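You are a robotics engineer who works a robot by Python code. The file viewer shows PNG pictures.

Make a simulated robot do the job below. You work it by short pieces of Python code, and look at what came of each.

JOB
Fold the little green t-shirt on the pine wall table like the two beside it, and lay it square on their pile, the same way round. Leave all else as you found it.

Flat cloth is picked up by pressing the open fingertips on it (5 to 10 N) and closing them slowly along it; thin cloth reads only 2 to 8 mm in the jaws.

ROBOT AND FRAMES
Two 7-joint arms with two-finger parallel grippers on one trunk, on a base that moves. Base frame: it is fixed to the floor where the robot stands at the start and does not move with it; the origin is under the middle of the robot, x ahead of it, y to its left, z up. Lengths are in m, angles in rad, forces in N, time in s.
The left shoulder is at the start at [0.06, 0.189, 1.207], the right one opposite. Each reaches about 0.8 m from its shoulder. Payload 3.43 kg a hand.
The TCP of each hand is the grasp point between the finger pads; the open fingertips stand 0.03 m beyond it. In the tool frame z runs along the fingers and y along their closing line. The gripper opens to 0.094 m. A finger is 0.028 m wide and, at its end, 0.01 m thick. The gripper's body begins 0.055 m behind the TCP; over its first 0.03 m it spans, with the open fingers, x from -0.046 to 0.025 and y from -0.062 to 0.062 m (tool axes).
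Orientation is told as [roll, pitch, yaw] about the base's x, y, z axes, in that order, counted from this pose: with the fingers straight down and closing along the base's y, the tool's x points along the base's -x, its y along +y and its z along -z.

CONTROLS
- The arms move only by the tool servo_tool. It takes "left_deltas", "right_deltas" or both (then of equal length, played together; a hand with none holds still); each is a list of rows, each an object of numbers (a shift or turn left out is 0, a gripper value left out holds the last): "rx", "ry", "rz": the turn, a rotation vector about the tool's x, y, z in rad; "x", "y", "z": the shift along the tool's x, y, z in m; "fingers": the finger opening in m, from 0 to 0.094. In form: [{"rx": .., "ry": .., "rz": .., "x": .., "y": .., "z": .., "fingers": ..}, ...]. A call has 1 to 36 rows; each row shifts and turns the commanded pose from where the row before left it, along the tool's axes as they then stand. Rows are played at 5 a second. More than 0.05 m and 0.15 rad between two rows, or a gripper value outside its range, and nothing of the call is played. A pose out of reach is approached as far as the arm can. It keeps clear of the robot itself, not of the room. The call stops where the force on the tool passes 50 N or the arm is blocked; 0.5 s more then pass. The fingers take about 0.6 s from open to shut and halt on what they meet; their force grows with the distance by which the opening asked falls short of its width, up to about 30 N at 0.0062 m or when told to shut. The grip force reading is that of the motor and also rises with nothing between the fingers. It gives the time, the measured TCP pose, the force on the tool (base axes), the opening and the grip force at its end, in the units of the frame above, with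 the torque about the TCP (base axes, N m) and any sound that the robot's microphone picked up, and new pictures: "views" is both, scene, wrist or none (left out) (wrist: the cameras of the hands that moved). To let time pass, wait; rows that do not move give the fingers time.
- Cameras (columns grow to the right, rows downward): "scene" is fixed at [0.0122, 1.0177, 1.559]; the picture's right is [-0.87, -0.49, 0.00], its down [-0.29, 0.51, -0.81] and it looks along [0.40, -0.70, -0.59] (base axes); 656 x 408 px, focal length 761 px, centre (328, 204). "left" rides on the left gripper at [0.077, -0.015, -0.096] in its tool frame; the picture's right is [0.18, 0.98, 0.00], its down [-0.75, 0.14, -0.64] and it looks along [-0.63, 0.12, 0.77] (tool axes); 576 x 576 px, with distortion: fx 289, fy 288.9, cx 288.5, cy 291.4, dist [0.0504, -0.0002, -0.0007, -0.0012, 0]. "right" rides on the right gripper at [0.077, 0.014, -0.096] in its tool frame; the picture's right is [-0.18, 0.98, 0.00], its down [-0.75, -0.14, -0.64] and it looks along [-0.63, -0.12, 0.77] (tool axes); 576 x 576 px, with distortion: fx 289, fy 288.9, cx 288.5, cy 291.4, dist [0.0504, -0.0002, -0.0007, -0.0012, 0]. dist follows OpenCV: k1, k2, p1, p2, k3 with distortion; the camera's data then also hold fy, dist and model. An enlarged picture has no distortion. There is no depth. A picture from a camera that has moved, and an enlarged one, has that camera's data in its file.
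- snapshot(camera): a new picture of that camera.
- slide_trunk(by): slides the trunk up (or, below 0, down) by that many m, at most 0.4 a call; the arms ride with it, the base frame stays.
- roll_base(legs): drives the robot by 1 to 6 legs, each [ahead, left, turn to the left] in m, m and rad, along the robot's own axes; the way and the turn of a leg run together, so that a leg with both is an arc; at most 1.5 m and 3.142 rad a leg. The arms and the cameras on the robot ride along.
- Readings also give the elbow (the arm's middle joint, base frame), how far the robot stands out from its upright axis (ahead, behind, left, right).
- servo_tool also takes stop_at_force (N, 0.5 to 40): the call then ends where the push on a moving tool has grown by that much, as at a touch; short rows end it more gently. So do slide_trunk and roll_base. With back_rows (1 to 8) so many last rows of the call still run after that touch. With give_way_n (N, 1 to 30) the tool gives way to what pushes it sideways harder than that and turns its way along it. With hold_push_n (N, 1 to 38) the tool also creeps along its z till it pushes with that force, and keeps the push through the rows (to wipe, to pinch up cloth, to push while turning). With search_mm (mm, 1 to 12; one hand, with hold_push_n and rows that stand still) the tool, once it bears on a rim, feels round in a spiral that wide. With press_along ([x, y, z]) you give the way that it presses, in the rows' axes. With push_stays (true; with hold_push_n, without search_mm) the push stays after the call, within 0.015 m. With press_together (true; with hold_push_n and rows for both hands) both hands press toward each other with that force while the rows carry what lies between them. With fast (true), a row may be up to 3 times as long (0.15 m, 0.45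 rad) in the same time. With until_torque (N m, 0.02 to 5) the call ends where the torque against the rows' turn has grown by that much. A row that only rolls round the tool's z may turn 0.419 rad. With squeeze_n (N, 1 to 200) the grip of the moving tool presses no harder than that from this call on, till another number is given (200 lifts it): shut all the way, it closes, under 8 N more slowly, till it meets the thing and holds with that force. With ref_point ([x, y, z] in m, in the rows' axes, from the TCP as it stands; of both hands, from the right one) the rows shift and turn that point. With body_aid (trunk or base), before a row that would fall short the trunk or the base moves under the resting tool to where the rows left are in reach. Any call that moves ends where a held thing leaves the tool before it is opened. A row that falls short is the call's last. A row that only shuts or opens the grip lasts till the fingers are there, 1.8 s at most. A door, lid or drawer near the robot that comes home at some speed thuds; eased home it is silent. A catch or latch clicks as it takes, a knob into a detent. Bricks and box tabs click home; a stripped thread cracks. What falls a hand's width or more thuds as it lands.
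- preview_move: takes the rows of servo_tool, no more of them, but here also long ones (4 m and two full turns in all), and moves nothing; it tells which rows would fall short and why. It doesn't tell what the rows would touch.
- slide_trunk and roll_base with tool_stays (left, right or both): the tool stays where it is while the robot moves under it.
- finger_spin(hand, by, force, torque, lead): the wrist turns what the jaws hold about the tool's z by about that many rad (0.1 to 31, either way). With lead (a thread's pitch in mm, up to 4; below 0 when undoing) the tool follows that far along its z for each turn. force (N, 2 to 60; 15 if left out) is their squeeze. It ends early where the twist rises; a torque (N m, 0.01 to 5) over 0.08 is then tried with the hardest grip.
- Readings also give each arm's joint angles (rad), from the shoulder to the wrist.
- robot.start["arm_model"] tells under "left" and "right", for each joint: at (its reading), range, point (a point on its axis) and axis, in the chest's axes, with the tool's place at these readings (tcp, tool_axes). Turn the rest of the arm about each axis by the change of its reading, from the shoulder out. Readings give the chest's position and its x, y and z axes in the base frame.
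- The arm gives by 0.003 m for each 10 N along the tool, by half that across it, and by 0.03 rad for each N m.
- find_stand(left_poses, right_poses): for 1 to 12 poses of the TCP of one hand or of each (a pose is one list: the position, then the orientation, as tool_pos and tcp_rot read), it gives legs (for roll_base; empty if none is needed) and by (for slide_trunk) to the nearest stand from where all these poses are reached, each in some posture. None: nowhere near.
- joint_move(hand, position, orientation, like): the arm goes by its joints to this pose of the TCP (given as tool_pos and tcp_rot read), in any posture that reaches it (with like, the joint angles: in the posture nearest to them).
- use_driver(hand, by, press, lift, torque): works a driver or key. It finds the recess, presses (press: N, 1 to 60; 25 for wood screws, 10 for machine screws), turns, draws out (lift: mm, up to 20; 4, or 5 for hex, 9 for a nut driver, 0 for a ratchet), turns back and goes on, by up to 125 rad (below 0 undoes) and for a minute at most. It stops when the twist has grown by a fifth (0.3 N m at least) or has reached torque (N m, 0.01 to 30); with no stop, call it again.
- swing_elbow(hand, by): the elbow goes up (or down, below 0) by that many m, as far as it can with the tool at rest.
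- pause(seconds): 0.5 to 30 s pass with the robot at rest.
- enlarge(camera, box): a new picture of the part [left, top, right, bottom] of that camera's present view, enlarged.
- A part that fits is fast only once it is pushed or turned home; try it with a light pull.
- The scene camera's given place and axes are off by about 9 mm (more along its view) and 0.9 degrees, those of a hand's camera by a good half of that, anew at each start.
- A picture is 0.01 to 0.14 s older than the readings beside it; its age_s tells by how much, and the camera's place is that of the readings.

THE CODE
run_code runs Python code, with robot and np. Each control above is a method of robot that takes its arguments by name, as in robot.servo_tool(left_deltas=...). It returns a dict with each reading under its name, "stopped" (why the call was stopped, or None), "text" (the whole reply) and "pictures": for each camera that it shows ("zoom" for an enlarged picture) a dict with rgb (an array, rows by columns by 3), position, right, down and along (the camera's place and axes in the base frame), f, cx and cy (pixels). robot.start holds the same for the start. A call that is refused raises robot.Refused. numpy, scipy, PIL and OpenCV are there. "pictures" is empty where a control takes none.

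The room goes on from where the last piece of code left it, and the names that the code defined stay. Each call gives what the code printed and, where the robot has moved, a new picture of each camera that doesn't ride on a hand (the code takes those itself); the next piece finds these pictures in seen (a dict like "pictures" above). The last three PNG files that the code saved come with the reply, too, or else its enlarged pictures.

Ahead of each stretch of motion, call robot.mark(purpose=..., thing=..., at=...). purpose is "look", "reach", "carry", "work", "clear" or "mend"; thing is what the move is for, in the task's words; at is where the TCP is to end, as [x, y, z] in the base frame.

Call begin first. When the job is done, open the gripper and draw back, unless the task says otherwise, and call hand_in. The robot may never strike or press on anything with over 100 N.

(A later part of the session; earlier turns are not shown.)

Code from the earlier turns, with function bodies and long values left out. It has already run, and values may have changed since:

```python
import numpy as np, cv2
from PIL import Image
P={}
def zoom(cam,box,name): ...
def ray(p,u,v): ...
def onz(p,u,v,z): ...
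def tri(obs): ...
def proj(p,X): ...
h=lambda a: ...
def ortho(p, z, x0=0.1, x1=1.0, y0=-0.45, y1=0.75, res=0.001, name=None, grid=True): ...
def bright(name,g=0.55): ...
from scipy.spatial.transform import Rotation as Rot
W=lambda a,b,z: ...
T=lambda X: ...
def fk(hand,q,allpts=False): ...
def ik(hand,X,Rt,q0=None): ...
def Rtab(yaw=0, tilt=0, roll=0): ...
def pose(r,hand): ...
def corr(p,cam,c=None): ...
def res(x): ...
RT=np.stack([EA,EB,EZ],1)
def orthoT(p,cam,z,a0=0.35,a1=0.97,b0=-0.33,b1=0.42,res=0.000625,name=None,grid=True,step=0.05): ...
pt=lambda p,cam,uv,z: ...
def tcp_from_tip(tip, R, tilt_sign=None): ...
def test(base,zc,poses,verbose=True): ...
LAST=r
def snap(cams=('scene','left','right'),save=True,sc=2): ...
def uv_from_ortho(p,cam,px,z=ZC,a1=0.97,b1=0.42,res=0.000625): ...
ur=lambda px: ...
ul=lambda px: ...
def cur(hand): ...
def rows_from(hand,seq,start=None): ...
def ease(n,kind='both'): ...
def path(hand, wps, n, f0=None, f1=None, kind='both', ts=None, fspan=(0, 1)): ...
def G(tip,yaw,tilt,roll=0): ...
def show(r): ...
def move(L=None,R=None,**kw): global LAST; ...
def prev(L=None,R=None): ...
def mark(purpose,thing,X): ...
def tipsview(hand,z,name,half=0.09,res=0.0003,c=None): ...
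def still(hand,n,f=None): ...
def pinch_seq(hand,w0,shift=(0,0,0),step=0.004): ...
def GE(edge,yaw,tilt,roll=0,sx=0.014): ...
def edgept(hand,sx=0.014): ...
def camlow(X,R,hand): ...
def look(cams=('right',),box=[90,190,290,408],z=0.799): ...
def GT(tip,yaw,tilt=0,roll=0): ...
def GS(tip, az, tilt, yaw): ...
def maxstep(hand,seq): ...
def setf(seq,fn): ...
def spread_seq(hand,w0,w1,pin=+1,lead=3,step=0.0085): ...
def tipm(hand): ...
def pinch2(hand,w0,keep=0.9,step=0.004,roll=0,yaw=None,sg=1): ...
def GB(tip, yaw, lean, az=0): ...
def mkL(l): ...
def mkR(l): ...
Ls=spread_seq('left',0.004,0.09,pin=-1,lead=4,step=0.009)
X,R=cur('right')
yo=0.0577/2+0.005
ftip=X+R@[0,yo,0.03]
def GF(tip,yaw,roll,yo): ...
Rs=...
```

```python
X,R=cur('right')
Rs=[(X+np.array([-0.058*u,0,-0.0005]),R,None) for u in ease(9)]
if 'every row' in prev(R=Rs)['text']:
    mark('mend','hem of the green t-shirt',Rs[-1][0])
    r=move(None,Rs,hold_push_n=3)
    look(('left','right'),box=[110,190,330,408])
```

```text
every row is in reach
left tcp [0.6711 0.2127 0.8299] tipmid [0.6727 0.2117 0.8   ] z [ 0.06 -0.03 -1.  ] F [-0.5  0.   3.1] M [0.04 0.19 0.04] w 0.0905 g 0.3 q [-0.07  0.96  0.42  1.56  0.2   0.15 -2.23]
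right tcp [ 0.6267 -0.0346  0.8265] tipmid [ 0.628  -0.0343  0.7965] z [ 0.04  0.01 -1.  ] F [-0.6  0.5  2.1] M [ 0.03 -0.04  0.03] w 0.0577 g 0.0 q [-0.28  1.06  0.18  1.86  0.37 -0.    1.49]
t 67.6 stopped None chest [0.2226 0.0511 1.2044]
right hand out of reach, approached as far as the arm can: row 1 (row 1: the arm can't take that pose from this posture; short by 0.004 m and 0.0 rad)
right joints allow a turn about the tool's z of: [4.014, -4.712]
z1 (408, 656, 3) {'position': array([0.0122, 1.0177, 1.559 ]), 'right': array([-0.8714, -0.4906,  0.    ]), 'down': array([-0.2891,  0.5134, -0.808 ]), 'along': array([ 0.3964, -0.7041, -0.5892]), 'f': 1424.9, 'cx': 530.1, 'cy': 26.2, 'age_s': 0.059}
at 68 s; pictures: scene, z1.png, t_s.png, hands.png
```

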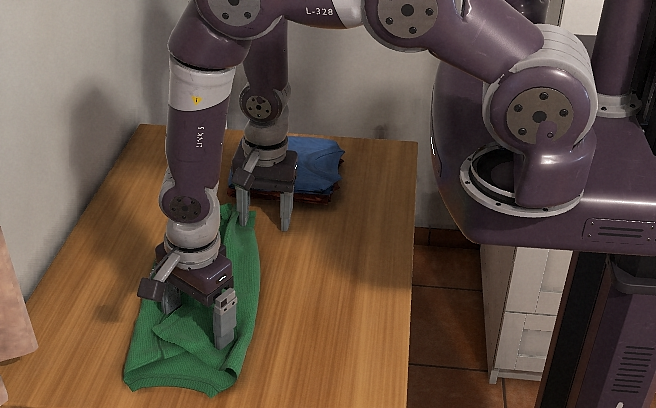

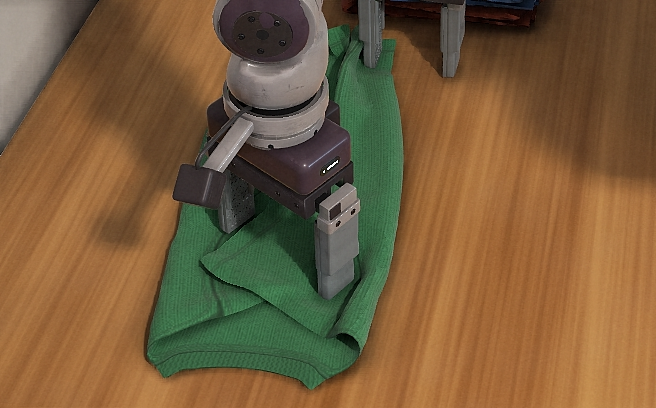

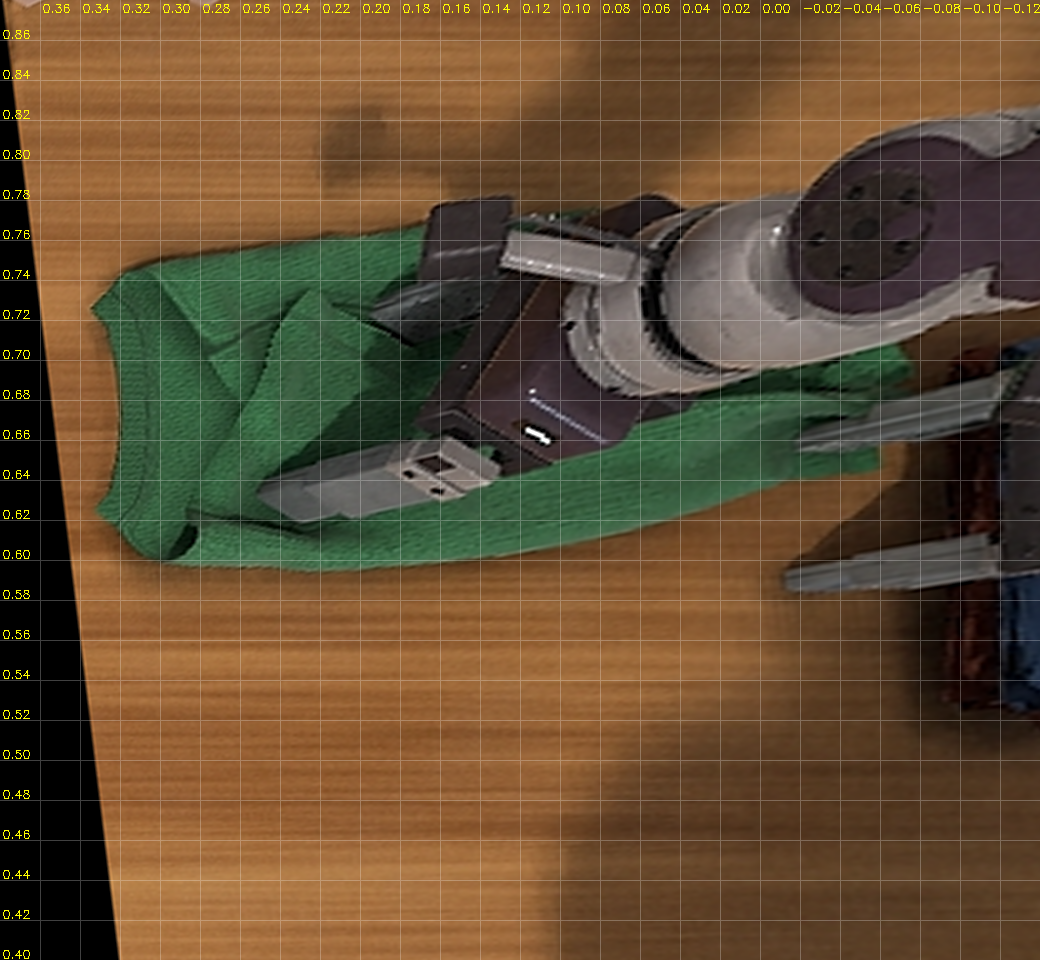

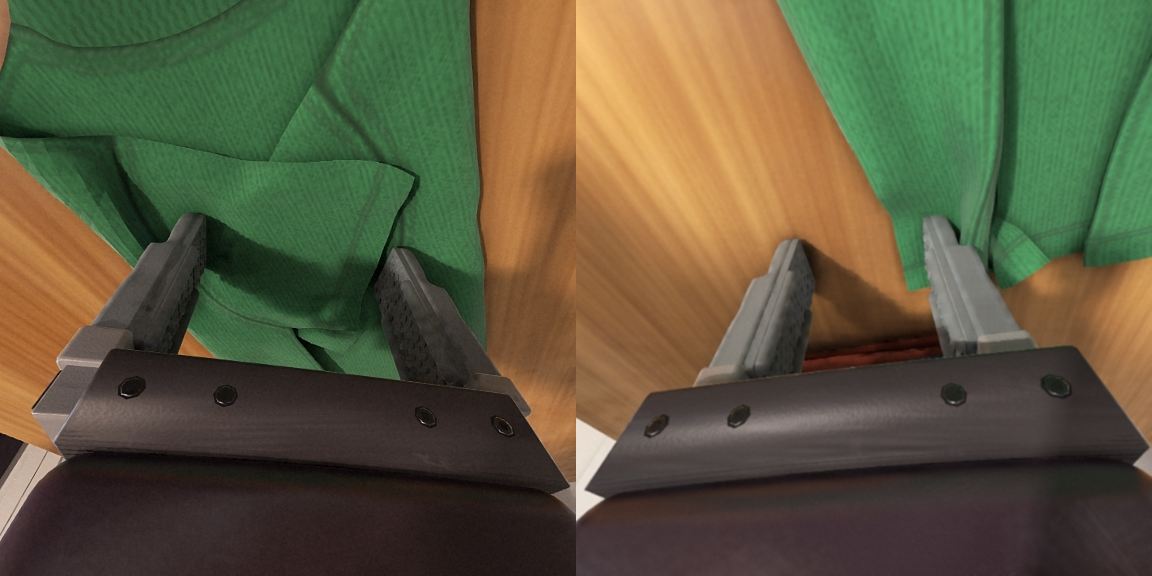

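```python
X,R=cur('right')
Rs=[(X+np.array([-0.058*u,0,-0.0006]),R,None) for u in ease(9)]
if 'every row' in prev(R=Rs)['text']:
    mark('mend','hem of the green t-shirt',Rs[-1][0])
    r=move(None,Rs,stop_at_force=12)
    look(('left','right'),box=[110,190,330,408])
```

```text
every row is in reach
left tcp [0.6709 0.2127 0.8299] tipmid [0.6726 0.2117 0.8   ] z [ 0.06 -0.03 -1.  ] F [-0.4  0.2  2.7] M [0.04 0.17 0.01] w 0.0905 g 0.4 q [-0.07  0.96  0.42  1.56  0.2   0.15 -2.23]
right tcp [ 0.568  -0.0354  0.8255] tipmid [ 0.5695 -0.0349  0.7955] z [ 0.05  0.02 -1.  ] F [ 1.1 -0.3  2.3] M [ 0.04 -0.06  0.  ] w 0.058 g 1.1 q [-0.33  0.56  1.04  1.49  0.23 -0.    1.68]
t 70.4 stopped None chest [0.2222 0.051  1.2044]
right joints allow a turn about the tool's z of: [3.84, -6.283]
z1 (408, 656, 3) {'position': array([0.0122, 1.0177, 1.559 ]), 'right': array([-0.8714, -0.4906,  0.    ]), 'down': array([-0.2891,  0.5134, -0.808 ]), 'along': array([ 0.3964, -0.7041, -0.5892]), 'f': 1424.9, 'cx': 530.1, 'cy': 26.2, 'age_s': 0.042}
at 71 s; pictures: scene, z1.png, t_s.png, hands.png
```

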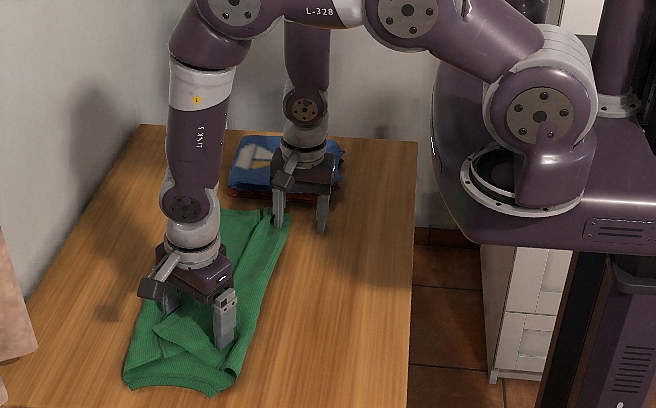

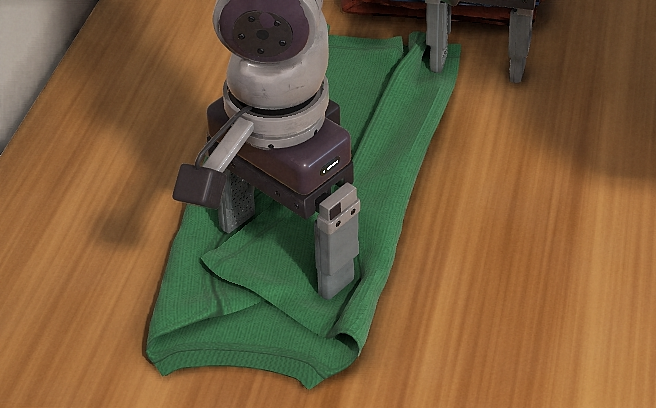

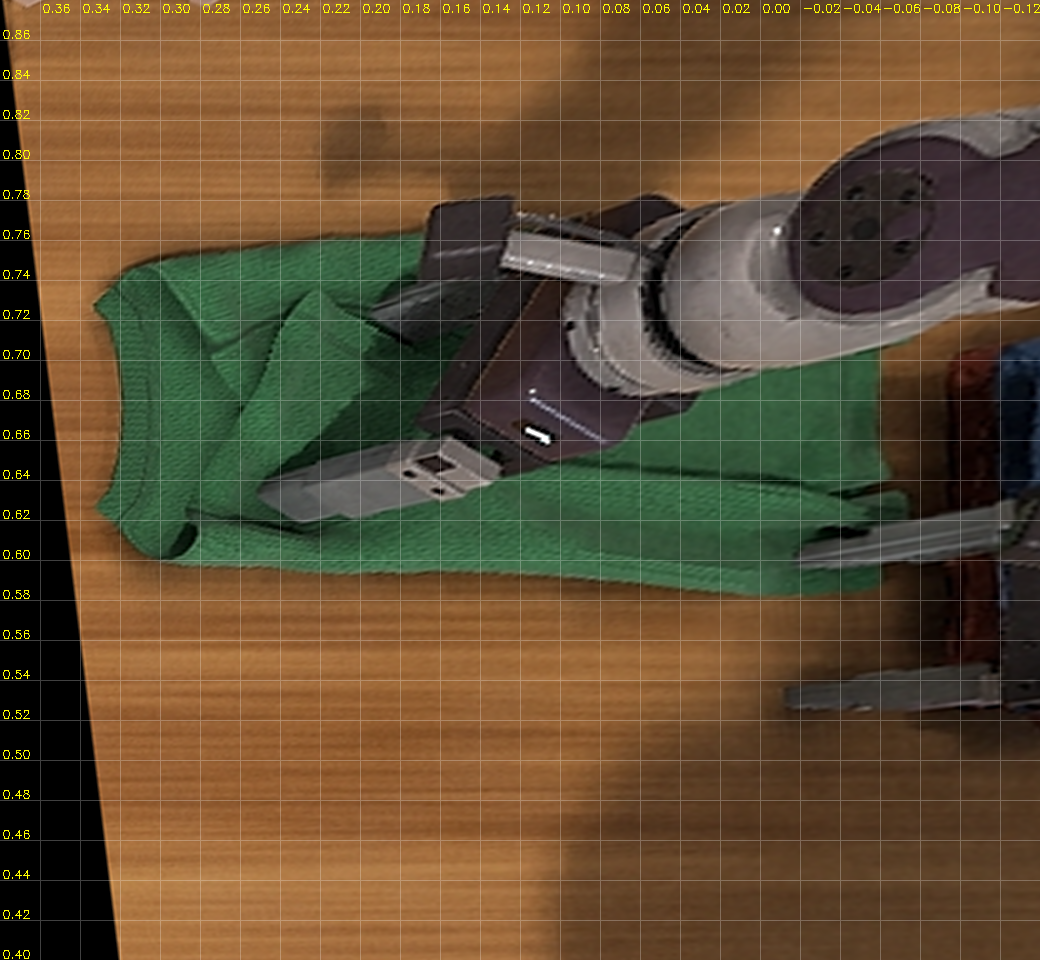

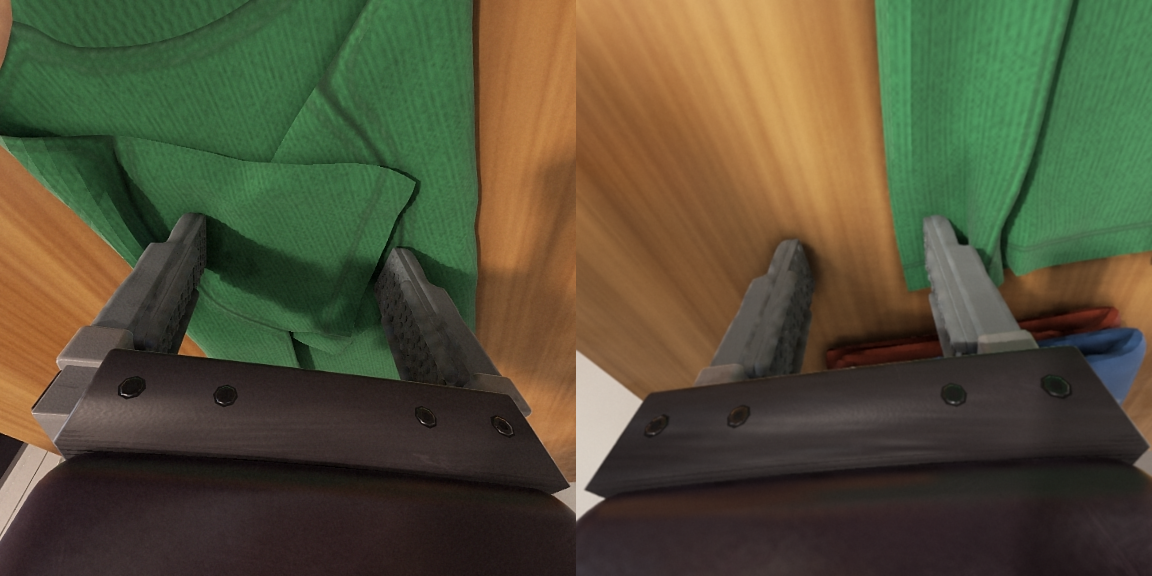

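```python
tl,tr=tipm('left'),tipm('right')
N=24
Ls=path('left',[GT(tl+[0,0,0.028],-118,0,3),GT((0.715,0.10,0.86),-62),GT((0.742,-0.02,0.845),-8),GT((0.742,-0.036,0.828),0)],N,0.09,0.04,fspan=(0.12,0.7))
Rs=path('right',[GS(tr+[0,0,0.03],0,5,-85),GS((0.585,-0.03,0.85),0,22,-35),GE((0.598,-0.036,0.832),0,35)],N,0.058,0.04,fspan=(0.2,0.7))
print(maxstep('left',Ls),maxstep('right',Rs))
L2=[(*GT((0.742,-0.036,0.797),0),None),(*GT((0.742,0.02,0.87),0),None),(*GT((0.742,0.13,0.92),0),None),(*GT((0.742,0.22,0.89),0,0,-8),None),(*GT((0.742,0.272,0.815),0,0,-15),None)]
R2=[(*GE((0.598,-0.036,0.797),0,35),None),(*GE((0.598,0.02,0.87),0,35),None),(*GE((0.598,0.13,0.92),0,35),None),(*GE((0.598,0.22,0.89),0,35),None),(*GE((0.598,0.272,0.815),0,35),None)]
pr=prev(Ls,Rs);pr=prev(Ls+L2,Rs+R2)
```

```text
(np.float64(0.01962060801767782), np.float64(0.12355792697559384)) (np.float64(0.006697100914622017), np.float64(0.10679636402498108))
every row is in reach
every row is in reach
at 71 s; pictures: scene
```

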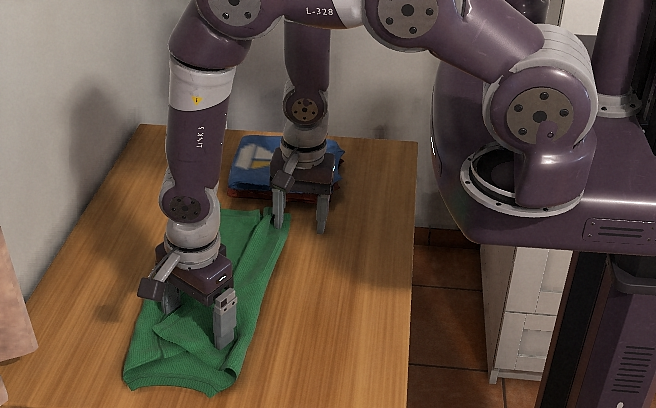

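```python
from scipy.spatial import cKDTree
def boxpts(lo,hi,s=0.008):
    g=[np.linspace(l,h_,max(2,int((h_-l)/s)+1)) for l,h_ in zip(lo,hi)]
    return np.stack(np.meshgrid(*g),-1).reshape(-1,3)
def handpts(hand,w=0.04):
    y=-0.015 if hand=='left' else 0.014
    p=[boxpts((-.014,-w/2-.015,-.055),(.014,w/2+.015,.03)),boxpts((-.046,-.062,-.085),(.025,.062,-.055)),boxpts((-.068,-.05,-.14),(.035,.05,-.085)),boxpts((-.045,-.045,-.25),(.045,.045,-.14)),boxpts((.06,y-.022,-.14),(.115,y+.022,-.08)),boxpts((.03,y-.01,-.18),(.09,y+.01,-.12))]
    return np.vstack(p)
HP={h_:handpts(h_) for h_ in('left','right')}
def clear(Ls,Rs):
    out=[]
    for (XL_,RL_,_),(XR_,RR_,_) in zip(Ls,Rs):
        A=XL_+HP['left']@RL_.T;B=XR_+HP['right']@RR_.T
        out.append(cKDTree(A).query(B)[0].min())
    return np.round(out,3)
print(clear(Ls+L2,Rs+R2))
print(prev([(*GT((0.66,-0.036,0.83),0),None)],[(*GT((0.62,-0.036,0.83),0),None)])['text'][:0])
```

```text
[0.085 0.085 0.086 0.083 0.076 0.067 0.069 0.08  0.084 0.078 0.078 0.076
 0.073 0.065 0.056 0.058 0.036 0.014 0.012 0.02  0.024 0.026 0.028 0.028
 0.028 0.028 0.028 0.028 0.028]
left hand would fall short: row 1 (row 1: the arm would meet the other arm; short by 0.058 m and 0.489 rad; no clear posture reaches the last pose from here; it does with the base -0.071 m ahead and -0.071 to the left; it does with the tool turned by [-0.489, 0.192, 0.0] rad about the base axes; with body_aid the robot looks for a place from which the rows are in reach)
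right hand would fall short: row 1 (row 1: the arm would meet the other arm; short by 0.011 m and 0.297 rad; another posture of the arm reaches the last pose; with body_aid the robot looks for a place from which the rows are in reach)
at 71 s; pictures: scene
```

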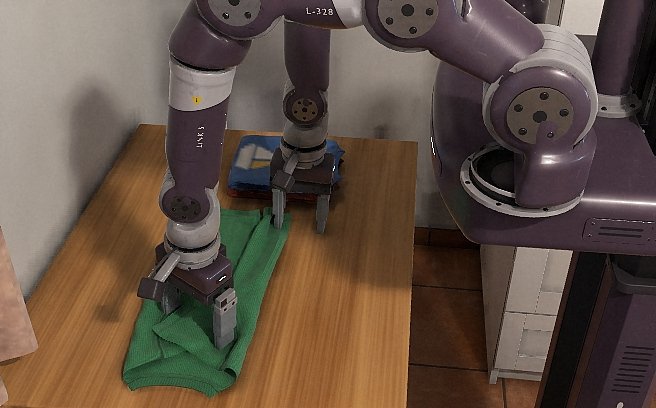

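```python
Rs=path('right',[GS(tr+[0,0,0.03],0,5,-85),GS((0.585,-0.03,0.85),0,22,-35),GE((0.598,-0.036,0.832),0,35)],19,0.058,0.04,fspan=(0.2,0.7))
Rs=Rs+[Rs[-1]]*(N-19)
print(maxstep('right',Rs),clear(Ls,Rs))
if 'every row' in prev(Ls,Rs)['text']:
    mark('reach','hem corners of the green t-shirt',Ls[-1][0])
    r=move(Ls,Rs)
    look(('left','right'),box=[110,190,330,408])
```

```text
(np.float64(0.008437238536465021), np.float64(0.1350390308141063)) [0.085 0.086 0.086 0.083 0.077 0.076 0.09  0.092 0.088 0.083 0.075 0.07
 0.068 0.06  0.061 0.054 0.034 0.02  0.021 0.023 0.024 0.025 0.027 0.028]
left hand would fall short: row 23, 24 (row 23: the arm would meet the other arm; short by 0.003 m and 0.017 rad; another posture of the arm reaches the last pose; with body_aid the robot looks for a place from which the rows are in reach)
at 71 s; pictures: scene
```

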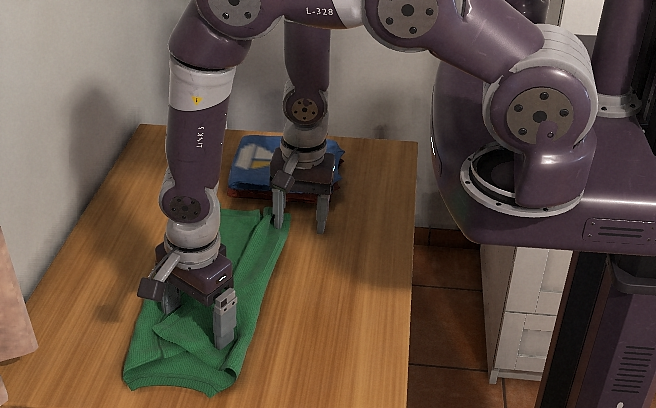

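```python
for ln,n_ in[(40,21),(40,24),(43,21)]:
    Rs=path('right',[GS(tr+[0,0,0.03],0,5,-85),GS((0.585,-0.03,0.85),0,24,-35),GE((0.598,-0.036,0.832),0,ln)],n_,0.058,0.04,fspan=(0.2,0.7))
    Rs=Rs+[Rs[-1]]*(N-n_)
    R2=[(*GE((0.598,b_,z_),0,ln),None) for b_,z_ in[(-0.036,0.797),(0.02,0.87),(0.13,0.92),(0.22,0.89),(0.272,0.815)]]
    print(ln,n_,maxstep('right',Rs),clear(Ls+L2,Rs+R2).min(),camlow(*R2[0][:2],'right'));prev(Ls,Rs);prev(Ls+L2,Rs+R2)
```

```text
40 21 (np.float64(0.0075841683552301305), np.float64(0.1237342664706581)) 0.027 [ 0.4677 -0.0004  0.8312]
every row is in reach
every row is in reach
40 24 (np.float64(0.006721131063938083), np.float64(0.10814321424520427)) 0.018 [ 0.4677 -0.0004  0.8312]
every row is in reach
every row is in reach
43 21 (np.float64(0.007617408023405109), np.float64(0.12442781284708468)) 0.031 [ 0.4661 -0.0004  0.8243]
every row is in reach
right hand would fall short: row 28 (row 28: the arm would meet the other arm; short by 0.027 m and 0.0 rad; another posture of the arm reaches the last pose; with body_aid the robot looks for a place from which the rows are in reach)
at 71 s; pictures: scene
```

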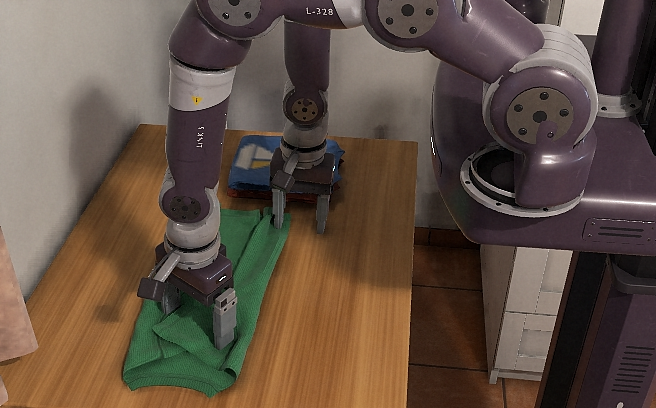

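```python
Rs=path('right',[GS(tr+[0,0,0.03],0,5,-85),GS((0.585,-0.03,0.85),0,24,-35),GE((0.598,-0.036,0.832),0,40)],21,0.058,0.04,fspan=(0.2,0.7))
Rs=Rs+[Rs[-1]]*(N-21)
if 'every row' in prev(Ls,Rs)['text']:
    mark('reach','hem corners of the green t-shirt',Ls[-1][0])
    r=move(Ls,Rs)
    look(('left','right'),box=[110,190,330,408])
```

```text
every row is in reach
left tcp [0.7434 0.0069 0.8818] tipmid [0.7435 0.0071 0.8518] z [ 0.    0.01 -1.  ] F [-0.2  0.1 -0.1] M [-0.02 -0.01  0.  ] w 0.0397 g 0.1 q [-0.48  1.22  0.1   1.08 -0.01  0.74  0.15]
right tcp [ 0.5847 -0.0357  0.868 ] tipmid [ 0.6027 -0.0362  0.844 ] z [ 0.6  -0.02 -0.8 ] F [ 0.3 -0.3  0. ] M [0.02 0.03 0.03] w 0.04 g 0.1 q [-0.52  0.74  0.77  1.99  0.4  -0.96  0.32]
t 76.3 stopped stopped in row 20 (right hand): the arm was blocked (forearm on the other arm); the commanded pose is now the measured one chest [0.2227 0.0505 1.2045]
left joints allow a turn about the tool's z of: [3.142, -2.793]
right joints allow a turn about the tool's z of: [2.793, 0.0]
the left forearm leant on something, up to 46 N
hardest press of base, trunk or arm so far: 44 N
stops so far: 1
stopped in row 20 (right hand): the arm was blocked (forearm on the other arm); the commanded pose is now the measured one
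z1 (408, 656, 3) {'position': array([0.0122, 1.0177, 1.559 ]), 'right': array([-0.8714, -0.4906,  0.    ]), 'down': array([-0.2891,  0.5134, -0.808 ]), 'along': array([ 0.3964, -0.7041, -0.5892]), 'f': 1424.9, 'cx': 530.1, 'cy': 26.2, 'age_s': 0.076}
at 76 s; hardest press of base, trunk or arm so far: 44 N; pictures: scene, z1.png, t_s.png, hands.png
```

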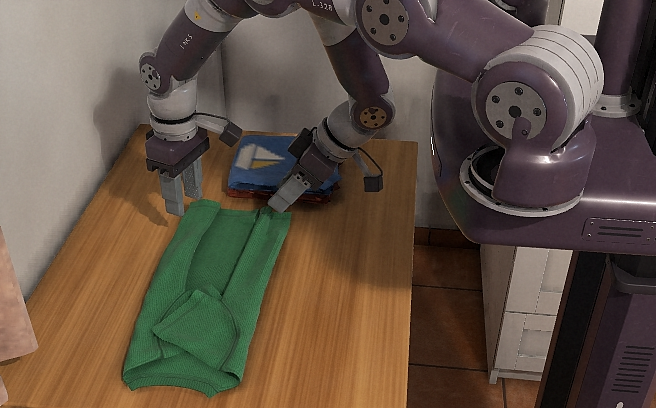

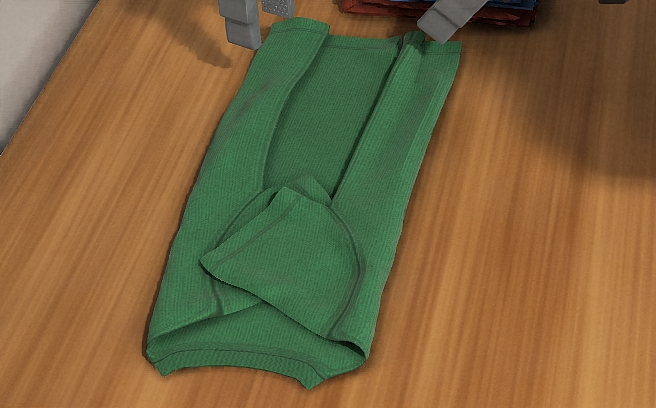

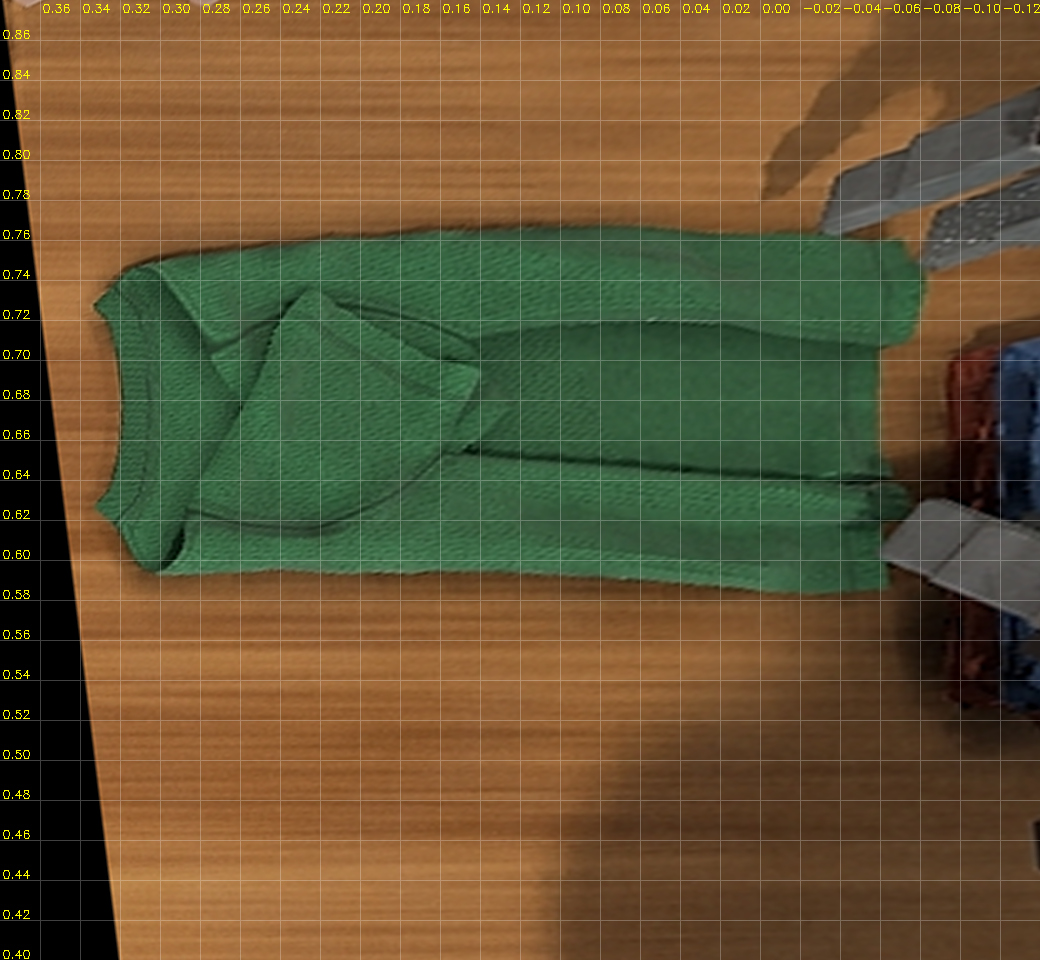

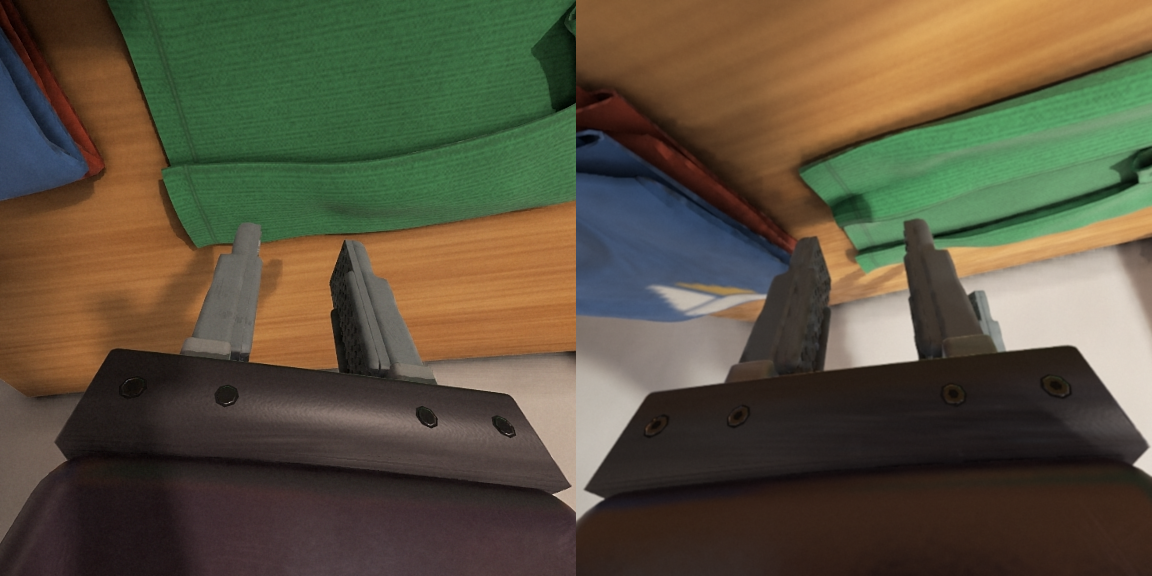

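```python
print(LAST['text'])
def chestT(r=None):
    r=LAST if r is None else r
    return T(r['chest position']),RT.T@np.array(r['chest axes']).T
def links(hand,q,r=None):
    c,Rc=chestT(r);X,R,pts=fk(hand,q,True)
    return np.array([c+Rc@p for p in pts[1:]]+[c+Rc@X])
for hd in('left','right'):
    print(hd);print(links(hd,LAST[hd+'_joint angles']),T(LAST[hd+'_elbow']))
def segpts(Lk,n=12): return np.vstack([np.linspace(Lk[i],Lk[i+1],n) for i in range(len(Lk)-2)])
def armdist(ql,qr,r=None):
    A=segpts(links('left',ql,r));B=segpts(links('right',qr,r));d=np.linalg.norm(A[:,None]-B[None],axis=-1)
    i,j=np.unravel_index(d.argmin(),d.shape);return d.min(),A[i],B[j]
print(armdist(LAST['left_joint angles'],LAST['right_joint angles']))
```

```text
time: 76.3
left_tool_pos: [0.6816, 0.2968, 0.8818]
left_tcp_rot: [0.007, 0.0, 0.072]
left_force: [-0.2, 0.0, -0.1]
left_moment: [-0.01, -0.02, 0.0]
left_width: 0.0397
left_gripper_force: 0.1
left_joint angles: [-0.483, 1.22, 0.105, 1.079, -0.01, 0.738, 0.147]
left_elbow: [0.4729, 0.309, 1.265]
right_tool_pos: [0.5522, 0.1956, 0.868]
right_tcp_rot: [0.068, -0.64, 0.26]
right_force: [0.4, -0.2, 0.0]
right_moment: [0.01, 0.04, 0.03]
right_width: 0.04
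right_gripper_force: 0.1
right_joint angles: [-0.524, 0.735, 0.77, 1.993, 0.403, -0.962, 0.321]
right_elbow: [0.4718, 0.1999, 1.298]
left joints allow a turn about the tool's z of: [3.142, -2.793]
right joints allow a turn about the tool's z of: [2.793, 0.0]
the left forearm leant on something, up to 46 N
trunk travel left (down, up): [-0.777, 0.213]
robot x, y, heading: [0.1846, 0.1311, 0.416]
stands out: [0.57, 0.26, 0.28, 0.28]
chest position: [0.1853, 0.1335, 1.2045]
chest axes: [[0.9151, 0.4032, -0.0019], [-0.4032, 0.9151, 0.0003], [0.0018, 0.0005, 1.0]]
hardest press of base, trunk or arm so far: 44 N
stops so far: 1
stopped in row 20 (right hand): the arm was blocked (forearm on the other arm); the commanded pose is now the measured one
left
[[0.2787 0.2383 1.2052]
 [0.4117 0.1708 1.2596]
 [0.5566 0.0972 1.2643]
 [0.6314 0.0594 1.2234]
 [0.7415 0.0037 1.087 ]
 [0.7417 0.0042 1.0171]
 [0.742  0.0053 0.8821]] [0.556  0.0997 1.265 ]
right
[[ 0.2839 -0.1393  1.2045]
 [ 0.3754 -0.0851  1.3223]
 [ 0.5134 -0.0027  1.2982]
 [ 0.5154 -0.0013  1.205 ]
 [ 0.4601 -0.0338  1.0326]
 [ 0.5022 -0.0349  0.9766]
 [ 0.5832 -0.0369  0.8686]] [ 0.5124 -0.0003  1.298 ]
(np.float64(0.10779622744312267), array([0.5634, 0.0938, 1.2606]), array([ 0.5143, -0.0021,  1.2558]))
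at 76 s; hardest press of base, trunk or arm so far: 44 N; pictures: none, as the robot has not moved
```

```python
SH={'left':np.array([0.279,0.238]),'right':np.array([0.284,-0.139])}
def armseg(hand,X,R,ext=0.321):
    w=(X-R[:,2]*0.205)[:2];d=w-SH[hand];D=np.linalg.norm(d)
    return np.linspace(SH[hand],SH[hand]+d/D*max(D,ext),40)
def armclear(Ls,Rs,extL=0.321,extR=0.321):
    return np.round([np.linalg.norm(armseg('left',l[0],l[1],extL)[:,None]-armseg('right',r_[0],r_[1],extR)[None],axis=-1).min() for l,r_ in zip(Ls,Rs)],3)
def actual(): 
    d=armdist(LAST['left_joint angles'],LAST['right_joint angles']);print('arm gap',round(d[0],3),d[1],d[2])
Image.fromarray(tipsview('right',0.80,None,c=(0.63,-0.02))).save('tips.png')
Ls=path('left',[GT((0.745,0.075,0.85),-15)],6,kind='out')
Rs=still('right',2)+path('right',[GE((0.599,-0.036,0.812),0,33)],4)
print(armclear(Ls,Rs,extR=0.28),clear(Ls,Rs),maxstep('right',Rs))
if 'every row' in prev(Ls,Rs)['text']:
    mark('mend','clear the two forearms',Ls[-1][0])
    r=move(Ls,Rs);actual()
    snap(save=False)
    Image.fromarray(tipsview('right',0.80,None,c=(0.63,-0.02))).save('tips.png')
```

```text
[0.108 0.116 0.126 0.136 0.144 0.151] [0.034 0.037 0.043 0.05  0.055 0.059] (np.float64(0.007820388272705547), np.float64(0.0413961059378036))
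every row is in reach
left tcp [0.744  0.0755 0.8792] tipmid [0.744  0.0754 0.8492] z [-0. -0. -1.] F [-0.3 -0.2  0.2] M [ 0.03 -0.02  0.  ] w 0.0397 g 0.0 q [-0.36  1.12  0.18  1.22  0.    0.63  0.08]
right tcp [ 0.5955 -0.036   0.8448] tipmid [ 0.6119 -0.0359  0.8197] z [ 0.55  0.   -0.84] F [ 0.1 -0.3  0. ] M [0.03 0.02 0.03] w 0.04 g 0.0 q [-0.46  0.8   0.74  1.92  0.32 -0.88  0.19]
t 77.9 stopped None chest [0.2229 0.0507 1.2045]
left joints allow a turn about the tool's z of: [2.967, -2.793]
right joints allow a turn about the tool's z of: [2.793, -3.142]
the left forearm leant on something, up to 19 N
hardest press of base, trunk or arm so far: 44 N
stops so far: 1
arm gap 0.154 [0.5866 0.1287 1.27  ] [ 0.53   -0.0144  1.2591]
at 78 s; hardest press of base, trunk or arm so far: 44 N; pictures: scene, tips.png
```

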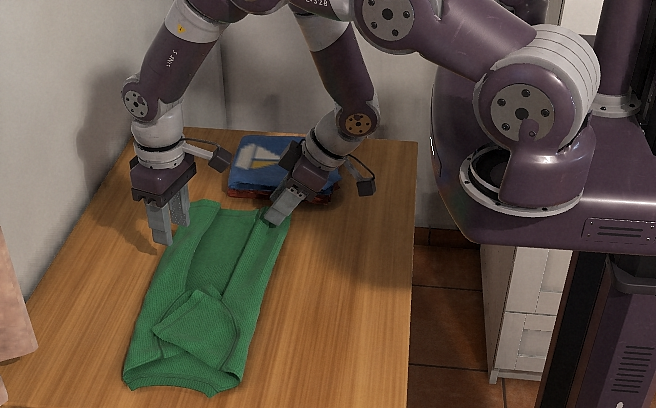

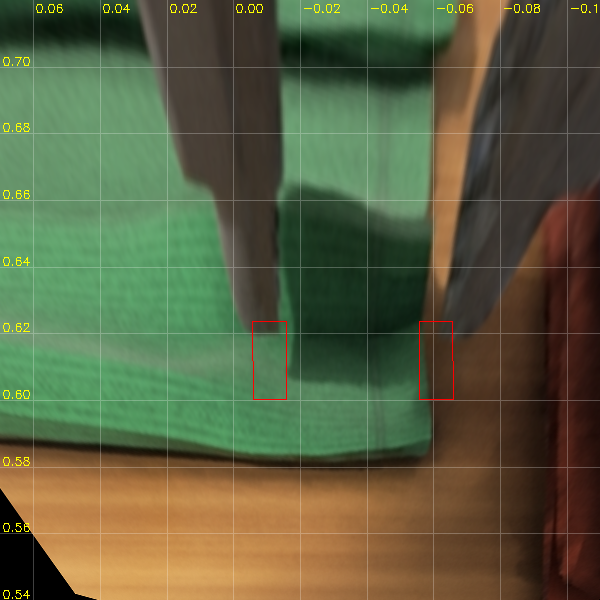

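```python
def down_tool(hand): return [float(v) for v in cur(hand)[1].T@np.array([0,0,-1.])]
Rs=path('right',[GE((0.602,-0.0325,0.801),0,33)],3)
mark('reach','near hem corner of the green t-shirt',Rs[-1][0])
r=move(None,Rs)
r=move(None,still('right',5),hold_push_n=7,press_along=down_tool('right'));print(edgept('right'))
snap(('right',))
```

```text
left tcp [0.7441 0.0754 0.8792] tipmid [0.7441 0.0754 0.8492] z [ 0.  0. -1.] F [-0.3 -0.2  0.1] M [ 0.04 -0.04  0.  ] w 0.0397 g 0.0 q [-0.36  1.12  0.18  1.22  0.    0.63  0.08]
right tcp [ 0.5972 -0.0323  0.834 ] tipmid [ 0.6137 -0.0324  0.8089] z [ 0.55 -0.   -0.84] F [ 0.2 -0.3 -0.1] M [0.03 0.01 0.04] w 0.04 g 0.1 q [-0.47  0.85  0.73  1.88  0.35 -0.87  0.18]
t 78.7 stopped None chest [0.223  0.0508 1.2045]
right joints allow a turn about the tool's z of: [2.793, -3.142]
hardest press of base, trunk or arm so far: 44 N
stops so far: 1
left tcp [0.7439 0.0754 0.8793] tipmid [0.7439 0.0754 0.8493] z [ 0.  0. -1.] F [-0.2 -0.2  0.2] M [ 0.03 -0.02  0.  ] w 0.0397 g 0.1 q [-0.36  1.12  0.18  1.22  0.    0.63  0.08]
right tcp [ 0.5966 -0.032   0.8275] tipmid [ 0.6131 -0.032   0.8024] z [ 0.55 -0.   -0.84] F [ 0.4 -0.8  7.1] M [ 0.06 -0.02  0.04] w 0.04 g 0.0 q [-0.47  0.87  0.74  1.86  0.34 -0.88  0.19]
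t 80.0 stopped None chest [0.2224 0.0508 1.2046]
right joints allow a turn about the tool's z of: [2.793, -3.142]
hardest press of base, trunk or arm so far: 44 N
stops so far: 1
[ 0.6014 -0.0321  0.7947]
at 80 s; hardest press of base, trunk or arm so far: 44 N; pictures: scene, right.png
```

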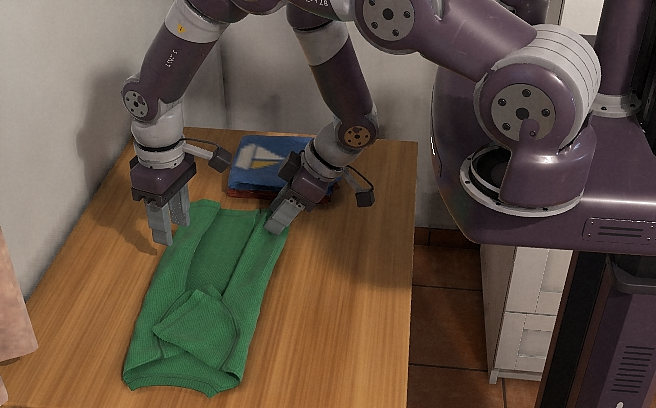

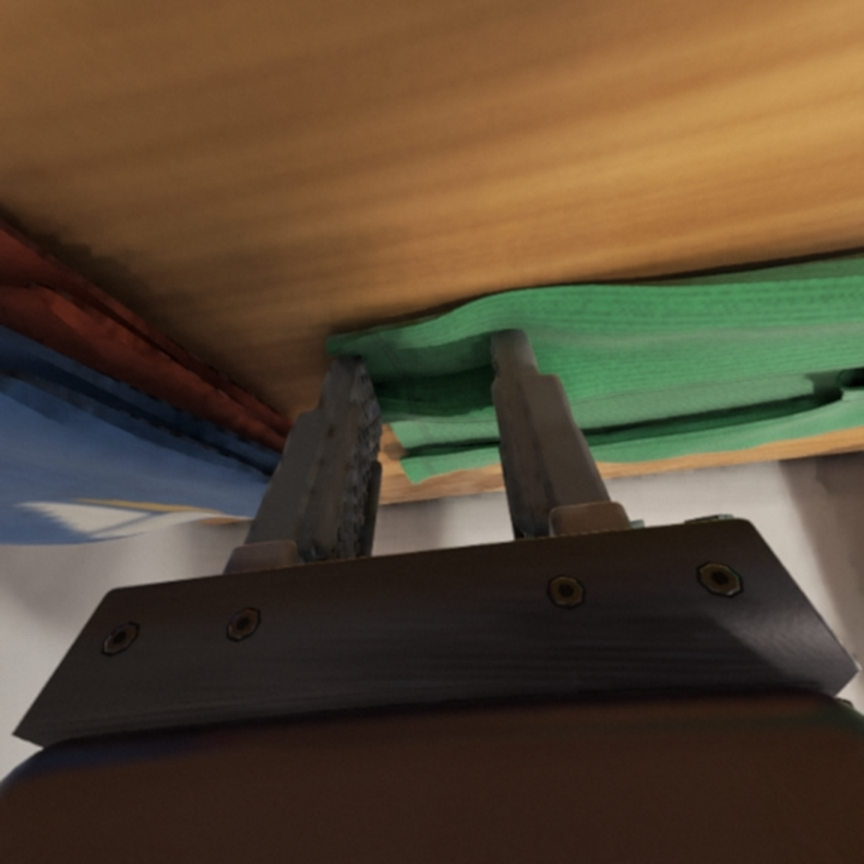

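```python
Rs=pinch2('right',0.04,step=0.005)
mark('work','pinch the near hem corner of the green t-shirt',Rs[-1][0])
r=move(None,Rs,hold_push_n=7,press_along=down_tool('right'));print(edgept('right'))
look(('left','right'),box=[170,180,330,280])
```

```text
left tcp [0.7439 0.0753 0.8794] tipmid [0.7439 0.0753 0.8494] z [ 0.  0. -1.] F [-0.2 -0.2  0.1] M [ 0.04 -0.03  0.  ] w 0.0397 g 0.0 q [-0.36  1.12  0.18  1.22  0.    0.63  0.08]
right tcp [ 0.5966 -0.0171  0.8276] tipmid [ 0.613  -0.0173  0.8025] z [ 0.55 -0.01 -0.84] F [ 0.1 -2.5  7.1] M [-0.01 -0.03  0.05] w 0.0068 g 12.0 q [-0.53  0.87  0.72  1.84  0.4  -0.84  0.2 ]
t 87.0 stopped None chest [0.2223 0.0507 1.2045]
right joints allow a turn about the tool's z of: [2.793, -3.142]
hardest press of base, trunk or arm so far: 44 N
stops so far: 1
[ 0.6012 -0.0173  0.7948]
z1 (408, 656, 3) {'position': array([0.0122, 1.0177, 1.559 ]), 'right': array([-0.8714, -0.4906,  0.    ]), 'down': array([-0.2891,  0.5134, -0.808 ]), 'along': array([ 0.3964, -0.7041, -0.5892]), 'f': 3106.3, 'cx': 646.2, 'cy': 97.9, 'age_s': 0.04}
at 87 s; hardest press of base, trunk or arm so far: 44 N; pictures: scene, z1.png, t_s.png, hands.png
```

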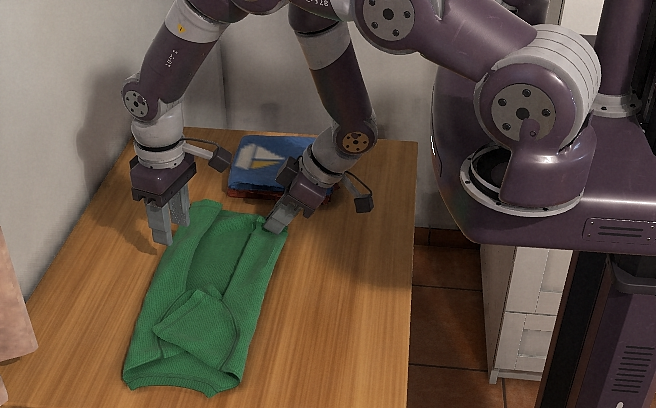

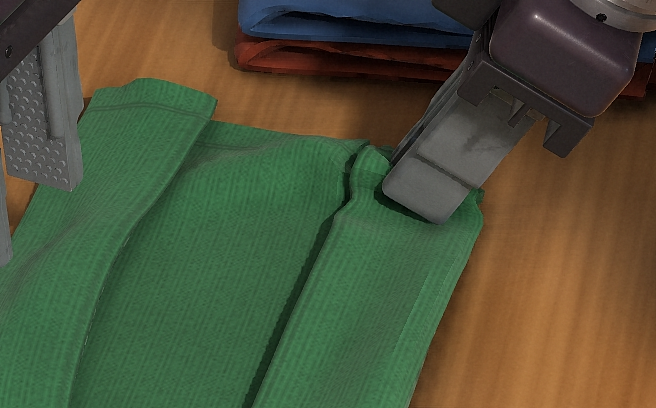

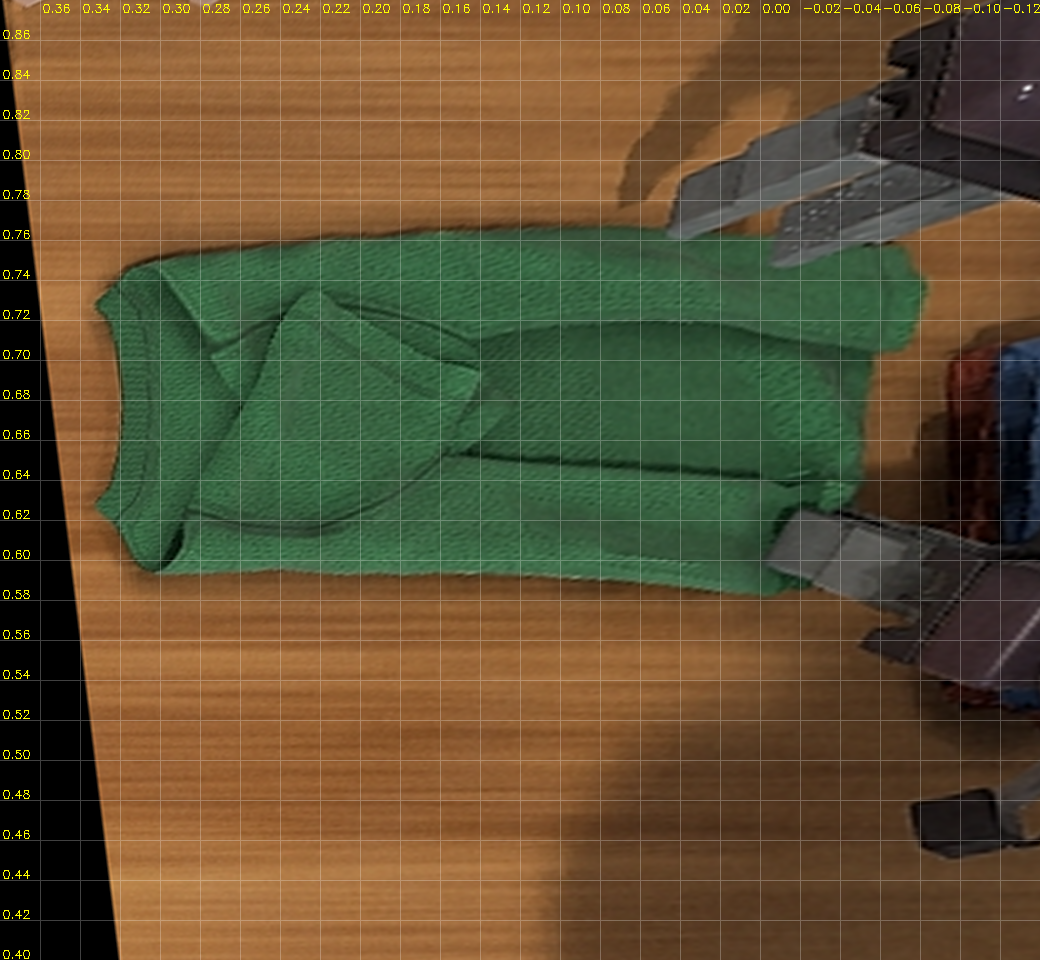

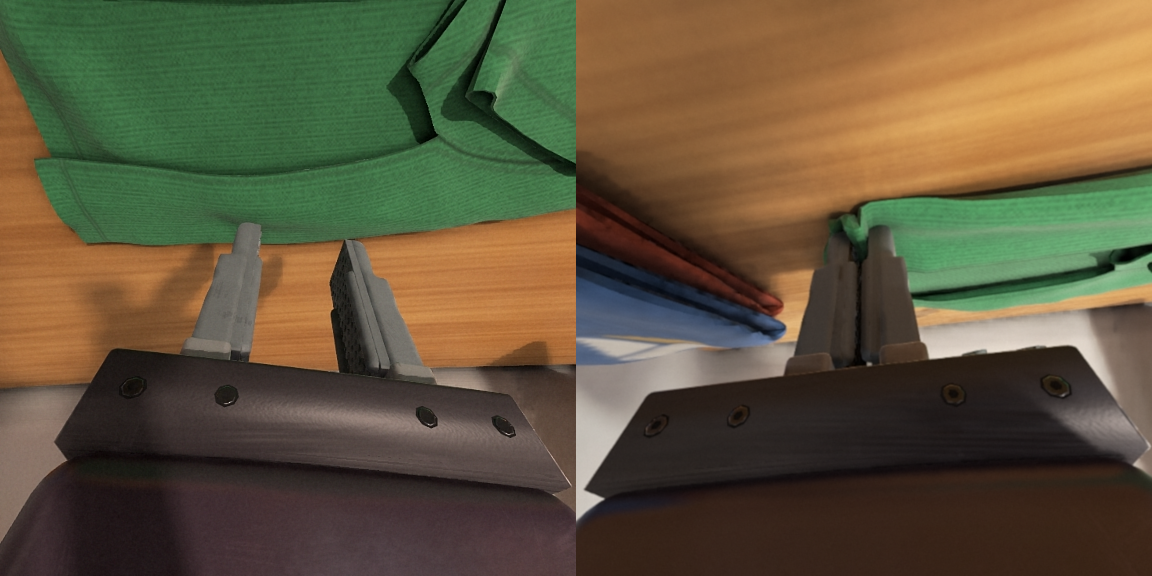

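```python
def GL(edge,tilt,lat,yaw=0,sx=0.014):
    # tilt: fingers toward +a ; lat: fingers toward +b
    R=Rot.from_euler('x',lat,degrees=True).as_matrix()@Rtab(yaw,tilt)
    return np.array(edge)-R@np.array([sx,0,0.03]),R
def lowpts(hand,X,R):
    Q=X+HP[hand]@R.T;Q=Q[HP[hand][:,2]<-0.05]
    m=(Q[:,1]<-0.095)&(Q[:,0]>0.505)&(Q[:,0]<0.71)
    return round(Q[:,2].min(),3),(round(Q[m][:,2].min(),3) if m.any() else None)
Rs=path('right',[GL((0.601,-0.016,0.807),31,29)],6)
print(lowpts('right',*Rs[-1][:2]),maxstep('right',Rs))
Lt=[(*GT((0.744,-0.034,z_),0),None) for z_ in(0.83,0.797)]
print(clear(Lt,[Rs[-1]]*2),armclear(Lt,[Rs[-1]]*2),armclear(still('left',6),Rs,extR=0.29))
if 'every row' in prev(None,Rs)['text']:
    mark('work','hem of the green t-shirt',Rs[-1][0])
    r=move(None,Rs);actual()
    print(links('right',LAST['right_joint angles']))
    orthoT(P['left'],'left',0.80,name='t_l',a0=0.66,a1=0.82,b0=-0.10,b1=0.08,res=0.0003,step=0.02)
```

```text
(np.float64(0.836), np.float64(0.836)) (np.float64(0.003661569289173789), np.float64(0.11028703592734541))
[0.017 0.017] [0.133 0.133] [0.137 0.152 0.173 0.197 0.218 0.23 ]
every row is in reach
left tcp [0.7441 0.0744 0.8795] tipmid [0.7441 0.0744 0.8495] z [ 0.  0. -1.] F [-0.3 -0.1  0.1] M [ 0.01 -0.03  0.  ] w 0.0397 g 0.1 q [-0.36  1.12  0.18  1.22  0.    0.63  0.08]
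right tcp [ 0.5978 -0.0318  0.835 ] tipmid [ 0.6131 -0.0193  0.8124] z [ 0.51  0.42 -0.75] F [ 0.5 -0.2 -0.2] M [-0.    0.02  0.03] w 0.0062 g 10.9 q [-0.09  0.87  0.81  1.83 -0.43 -1.05  0.59]
t 88.5 stopped None chest [0.2231 0.05   1.2045]
right joints allow a turn about the tool's z of: [2.443, -3.665]
hardest press of base, trunk or arm so far: 44 N
stops so far: 1
arm gap 0.236 [0.6341 0.1112 1.2384] [ 0.5587 -0.1122  1.2373]
[[ 0.2843 -0.1398  1.2044]
 [ 0.4054 -0.1279  1.3063]
 [ 0.5586 -0.1122  1.2542]
 [ 0.5592 -0.1119  1.1611]
 [ 0.4922 -0.1182  0.9898]
 [ 0.5281 -0.0892  0.9372]
 [ 0.5973 -0.033   0.8358]]
at 89 s; hardest press of base, trunk or arm so far: 44 N; pictures: scene, t_l.png
```

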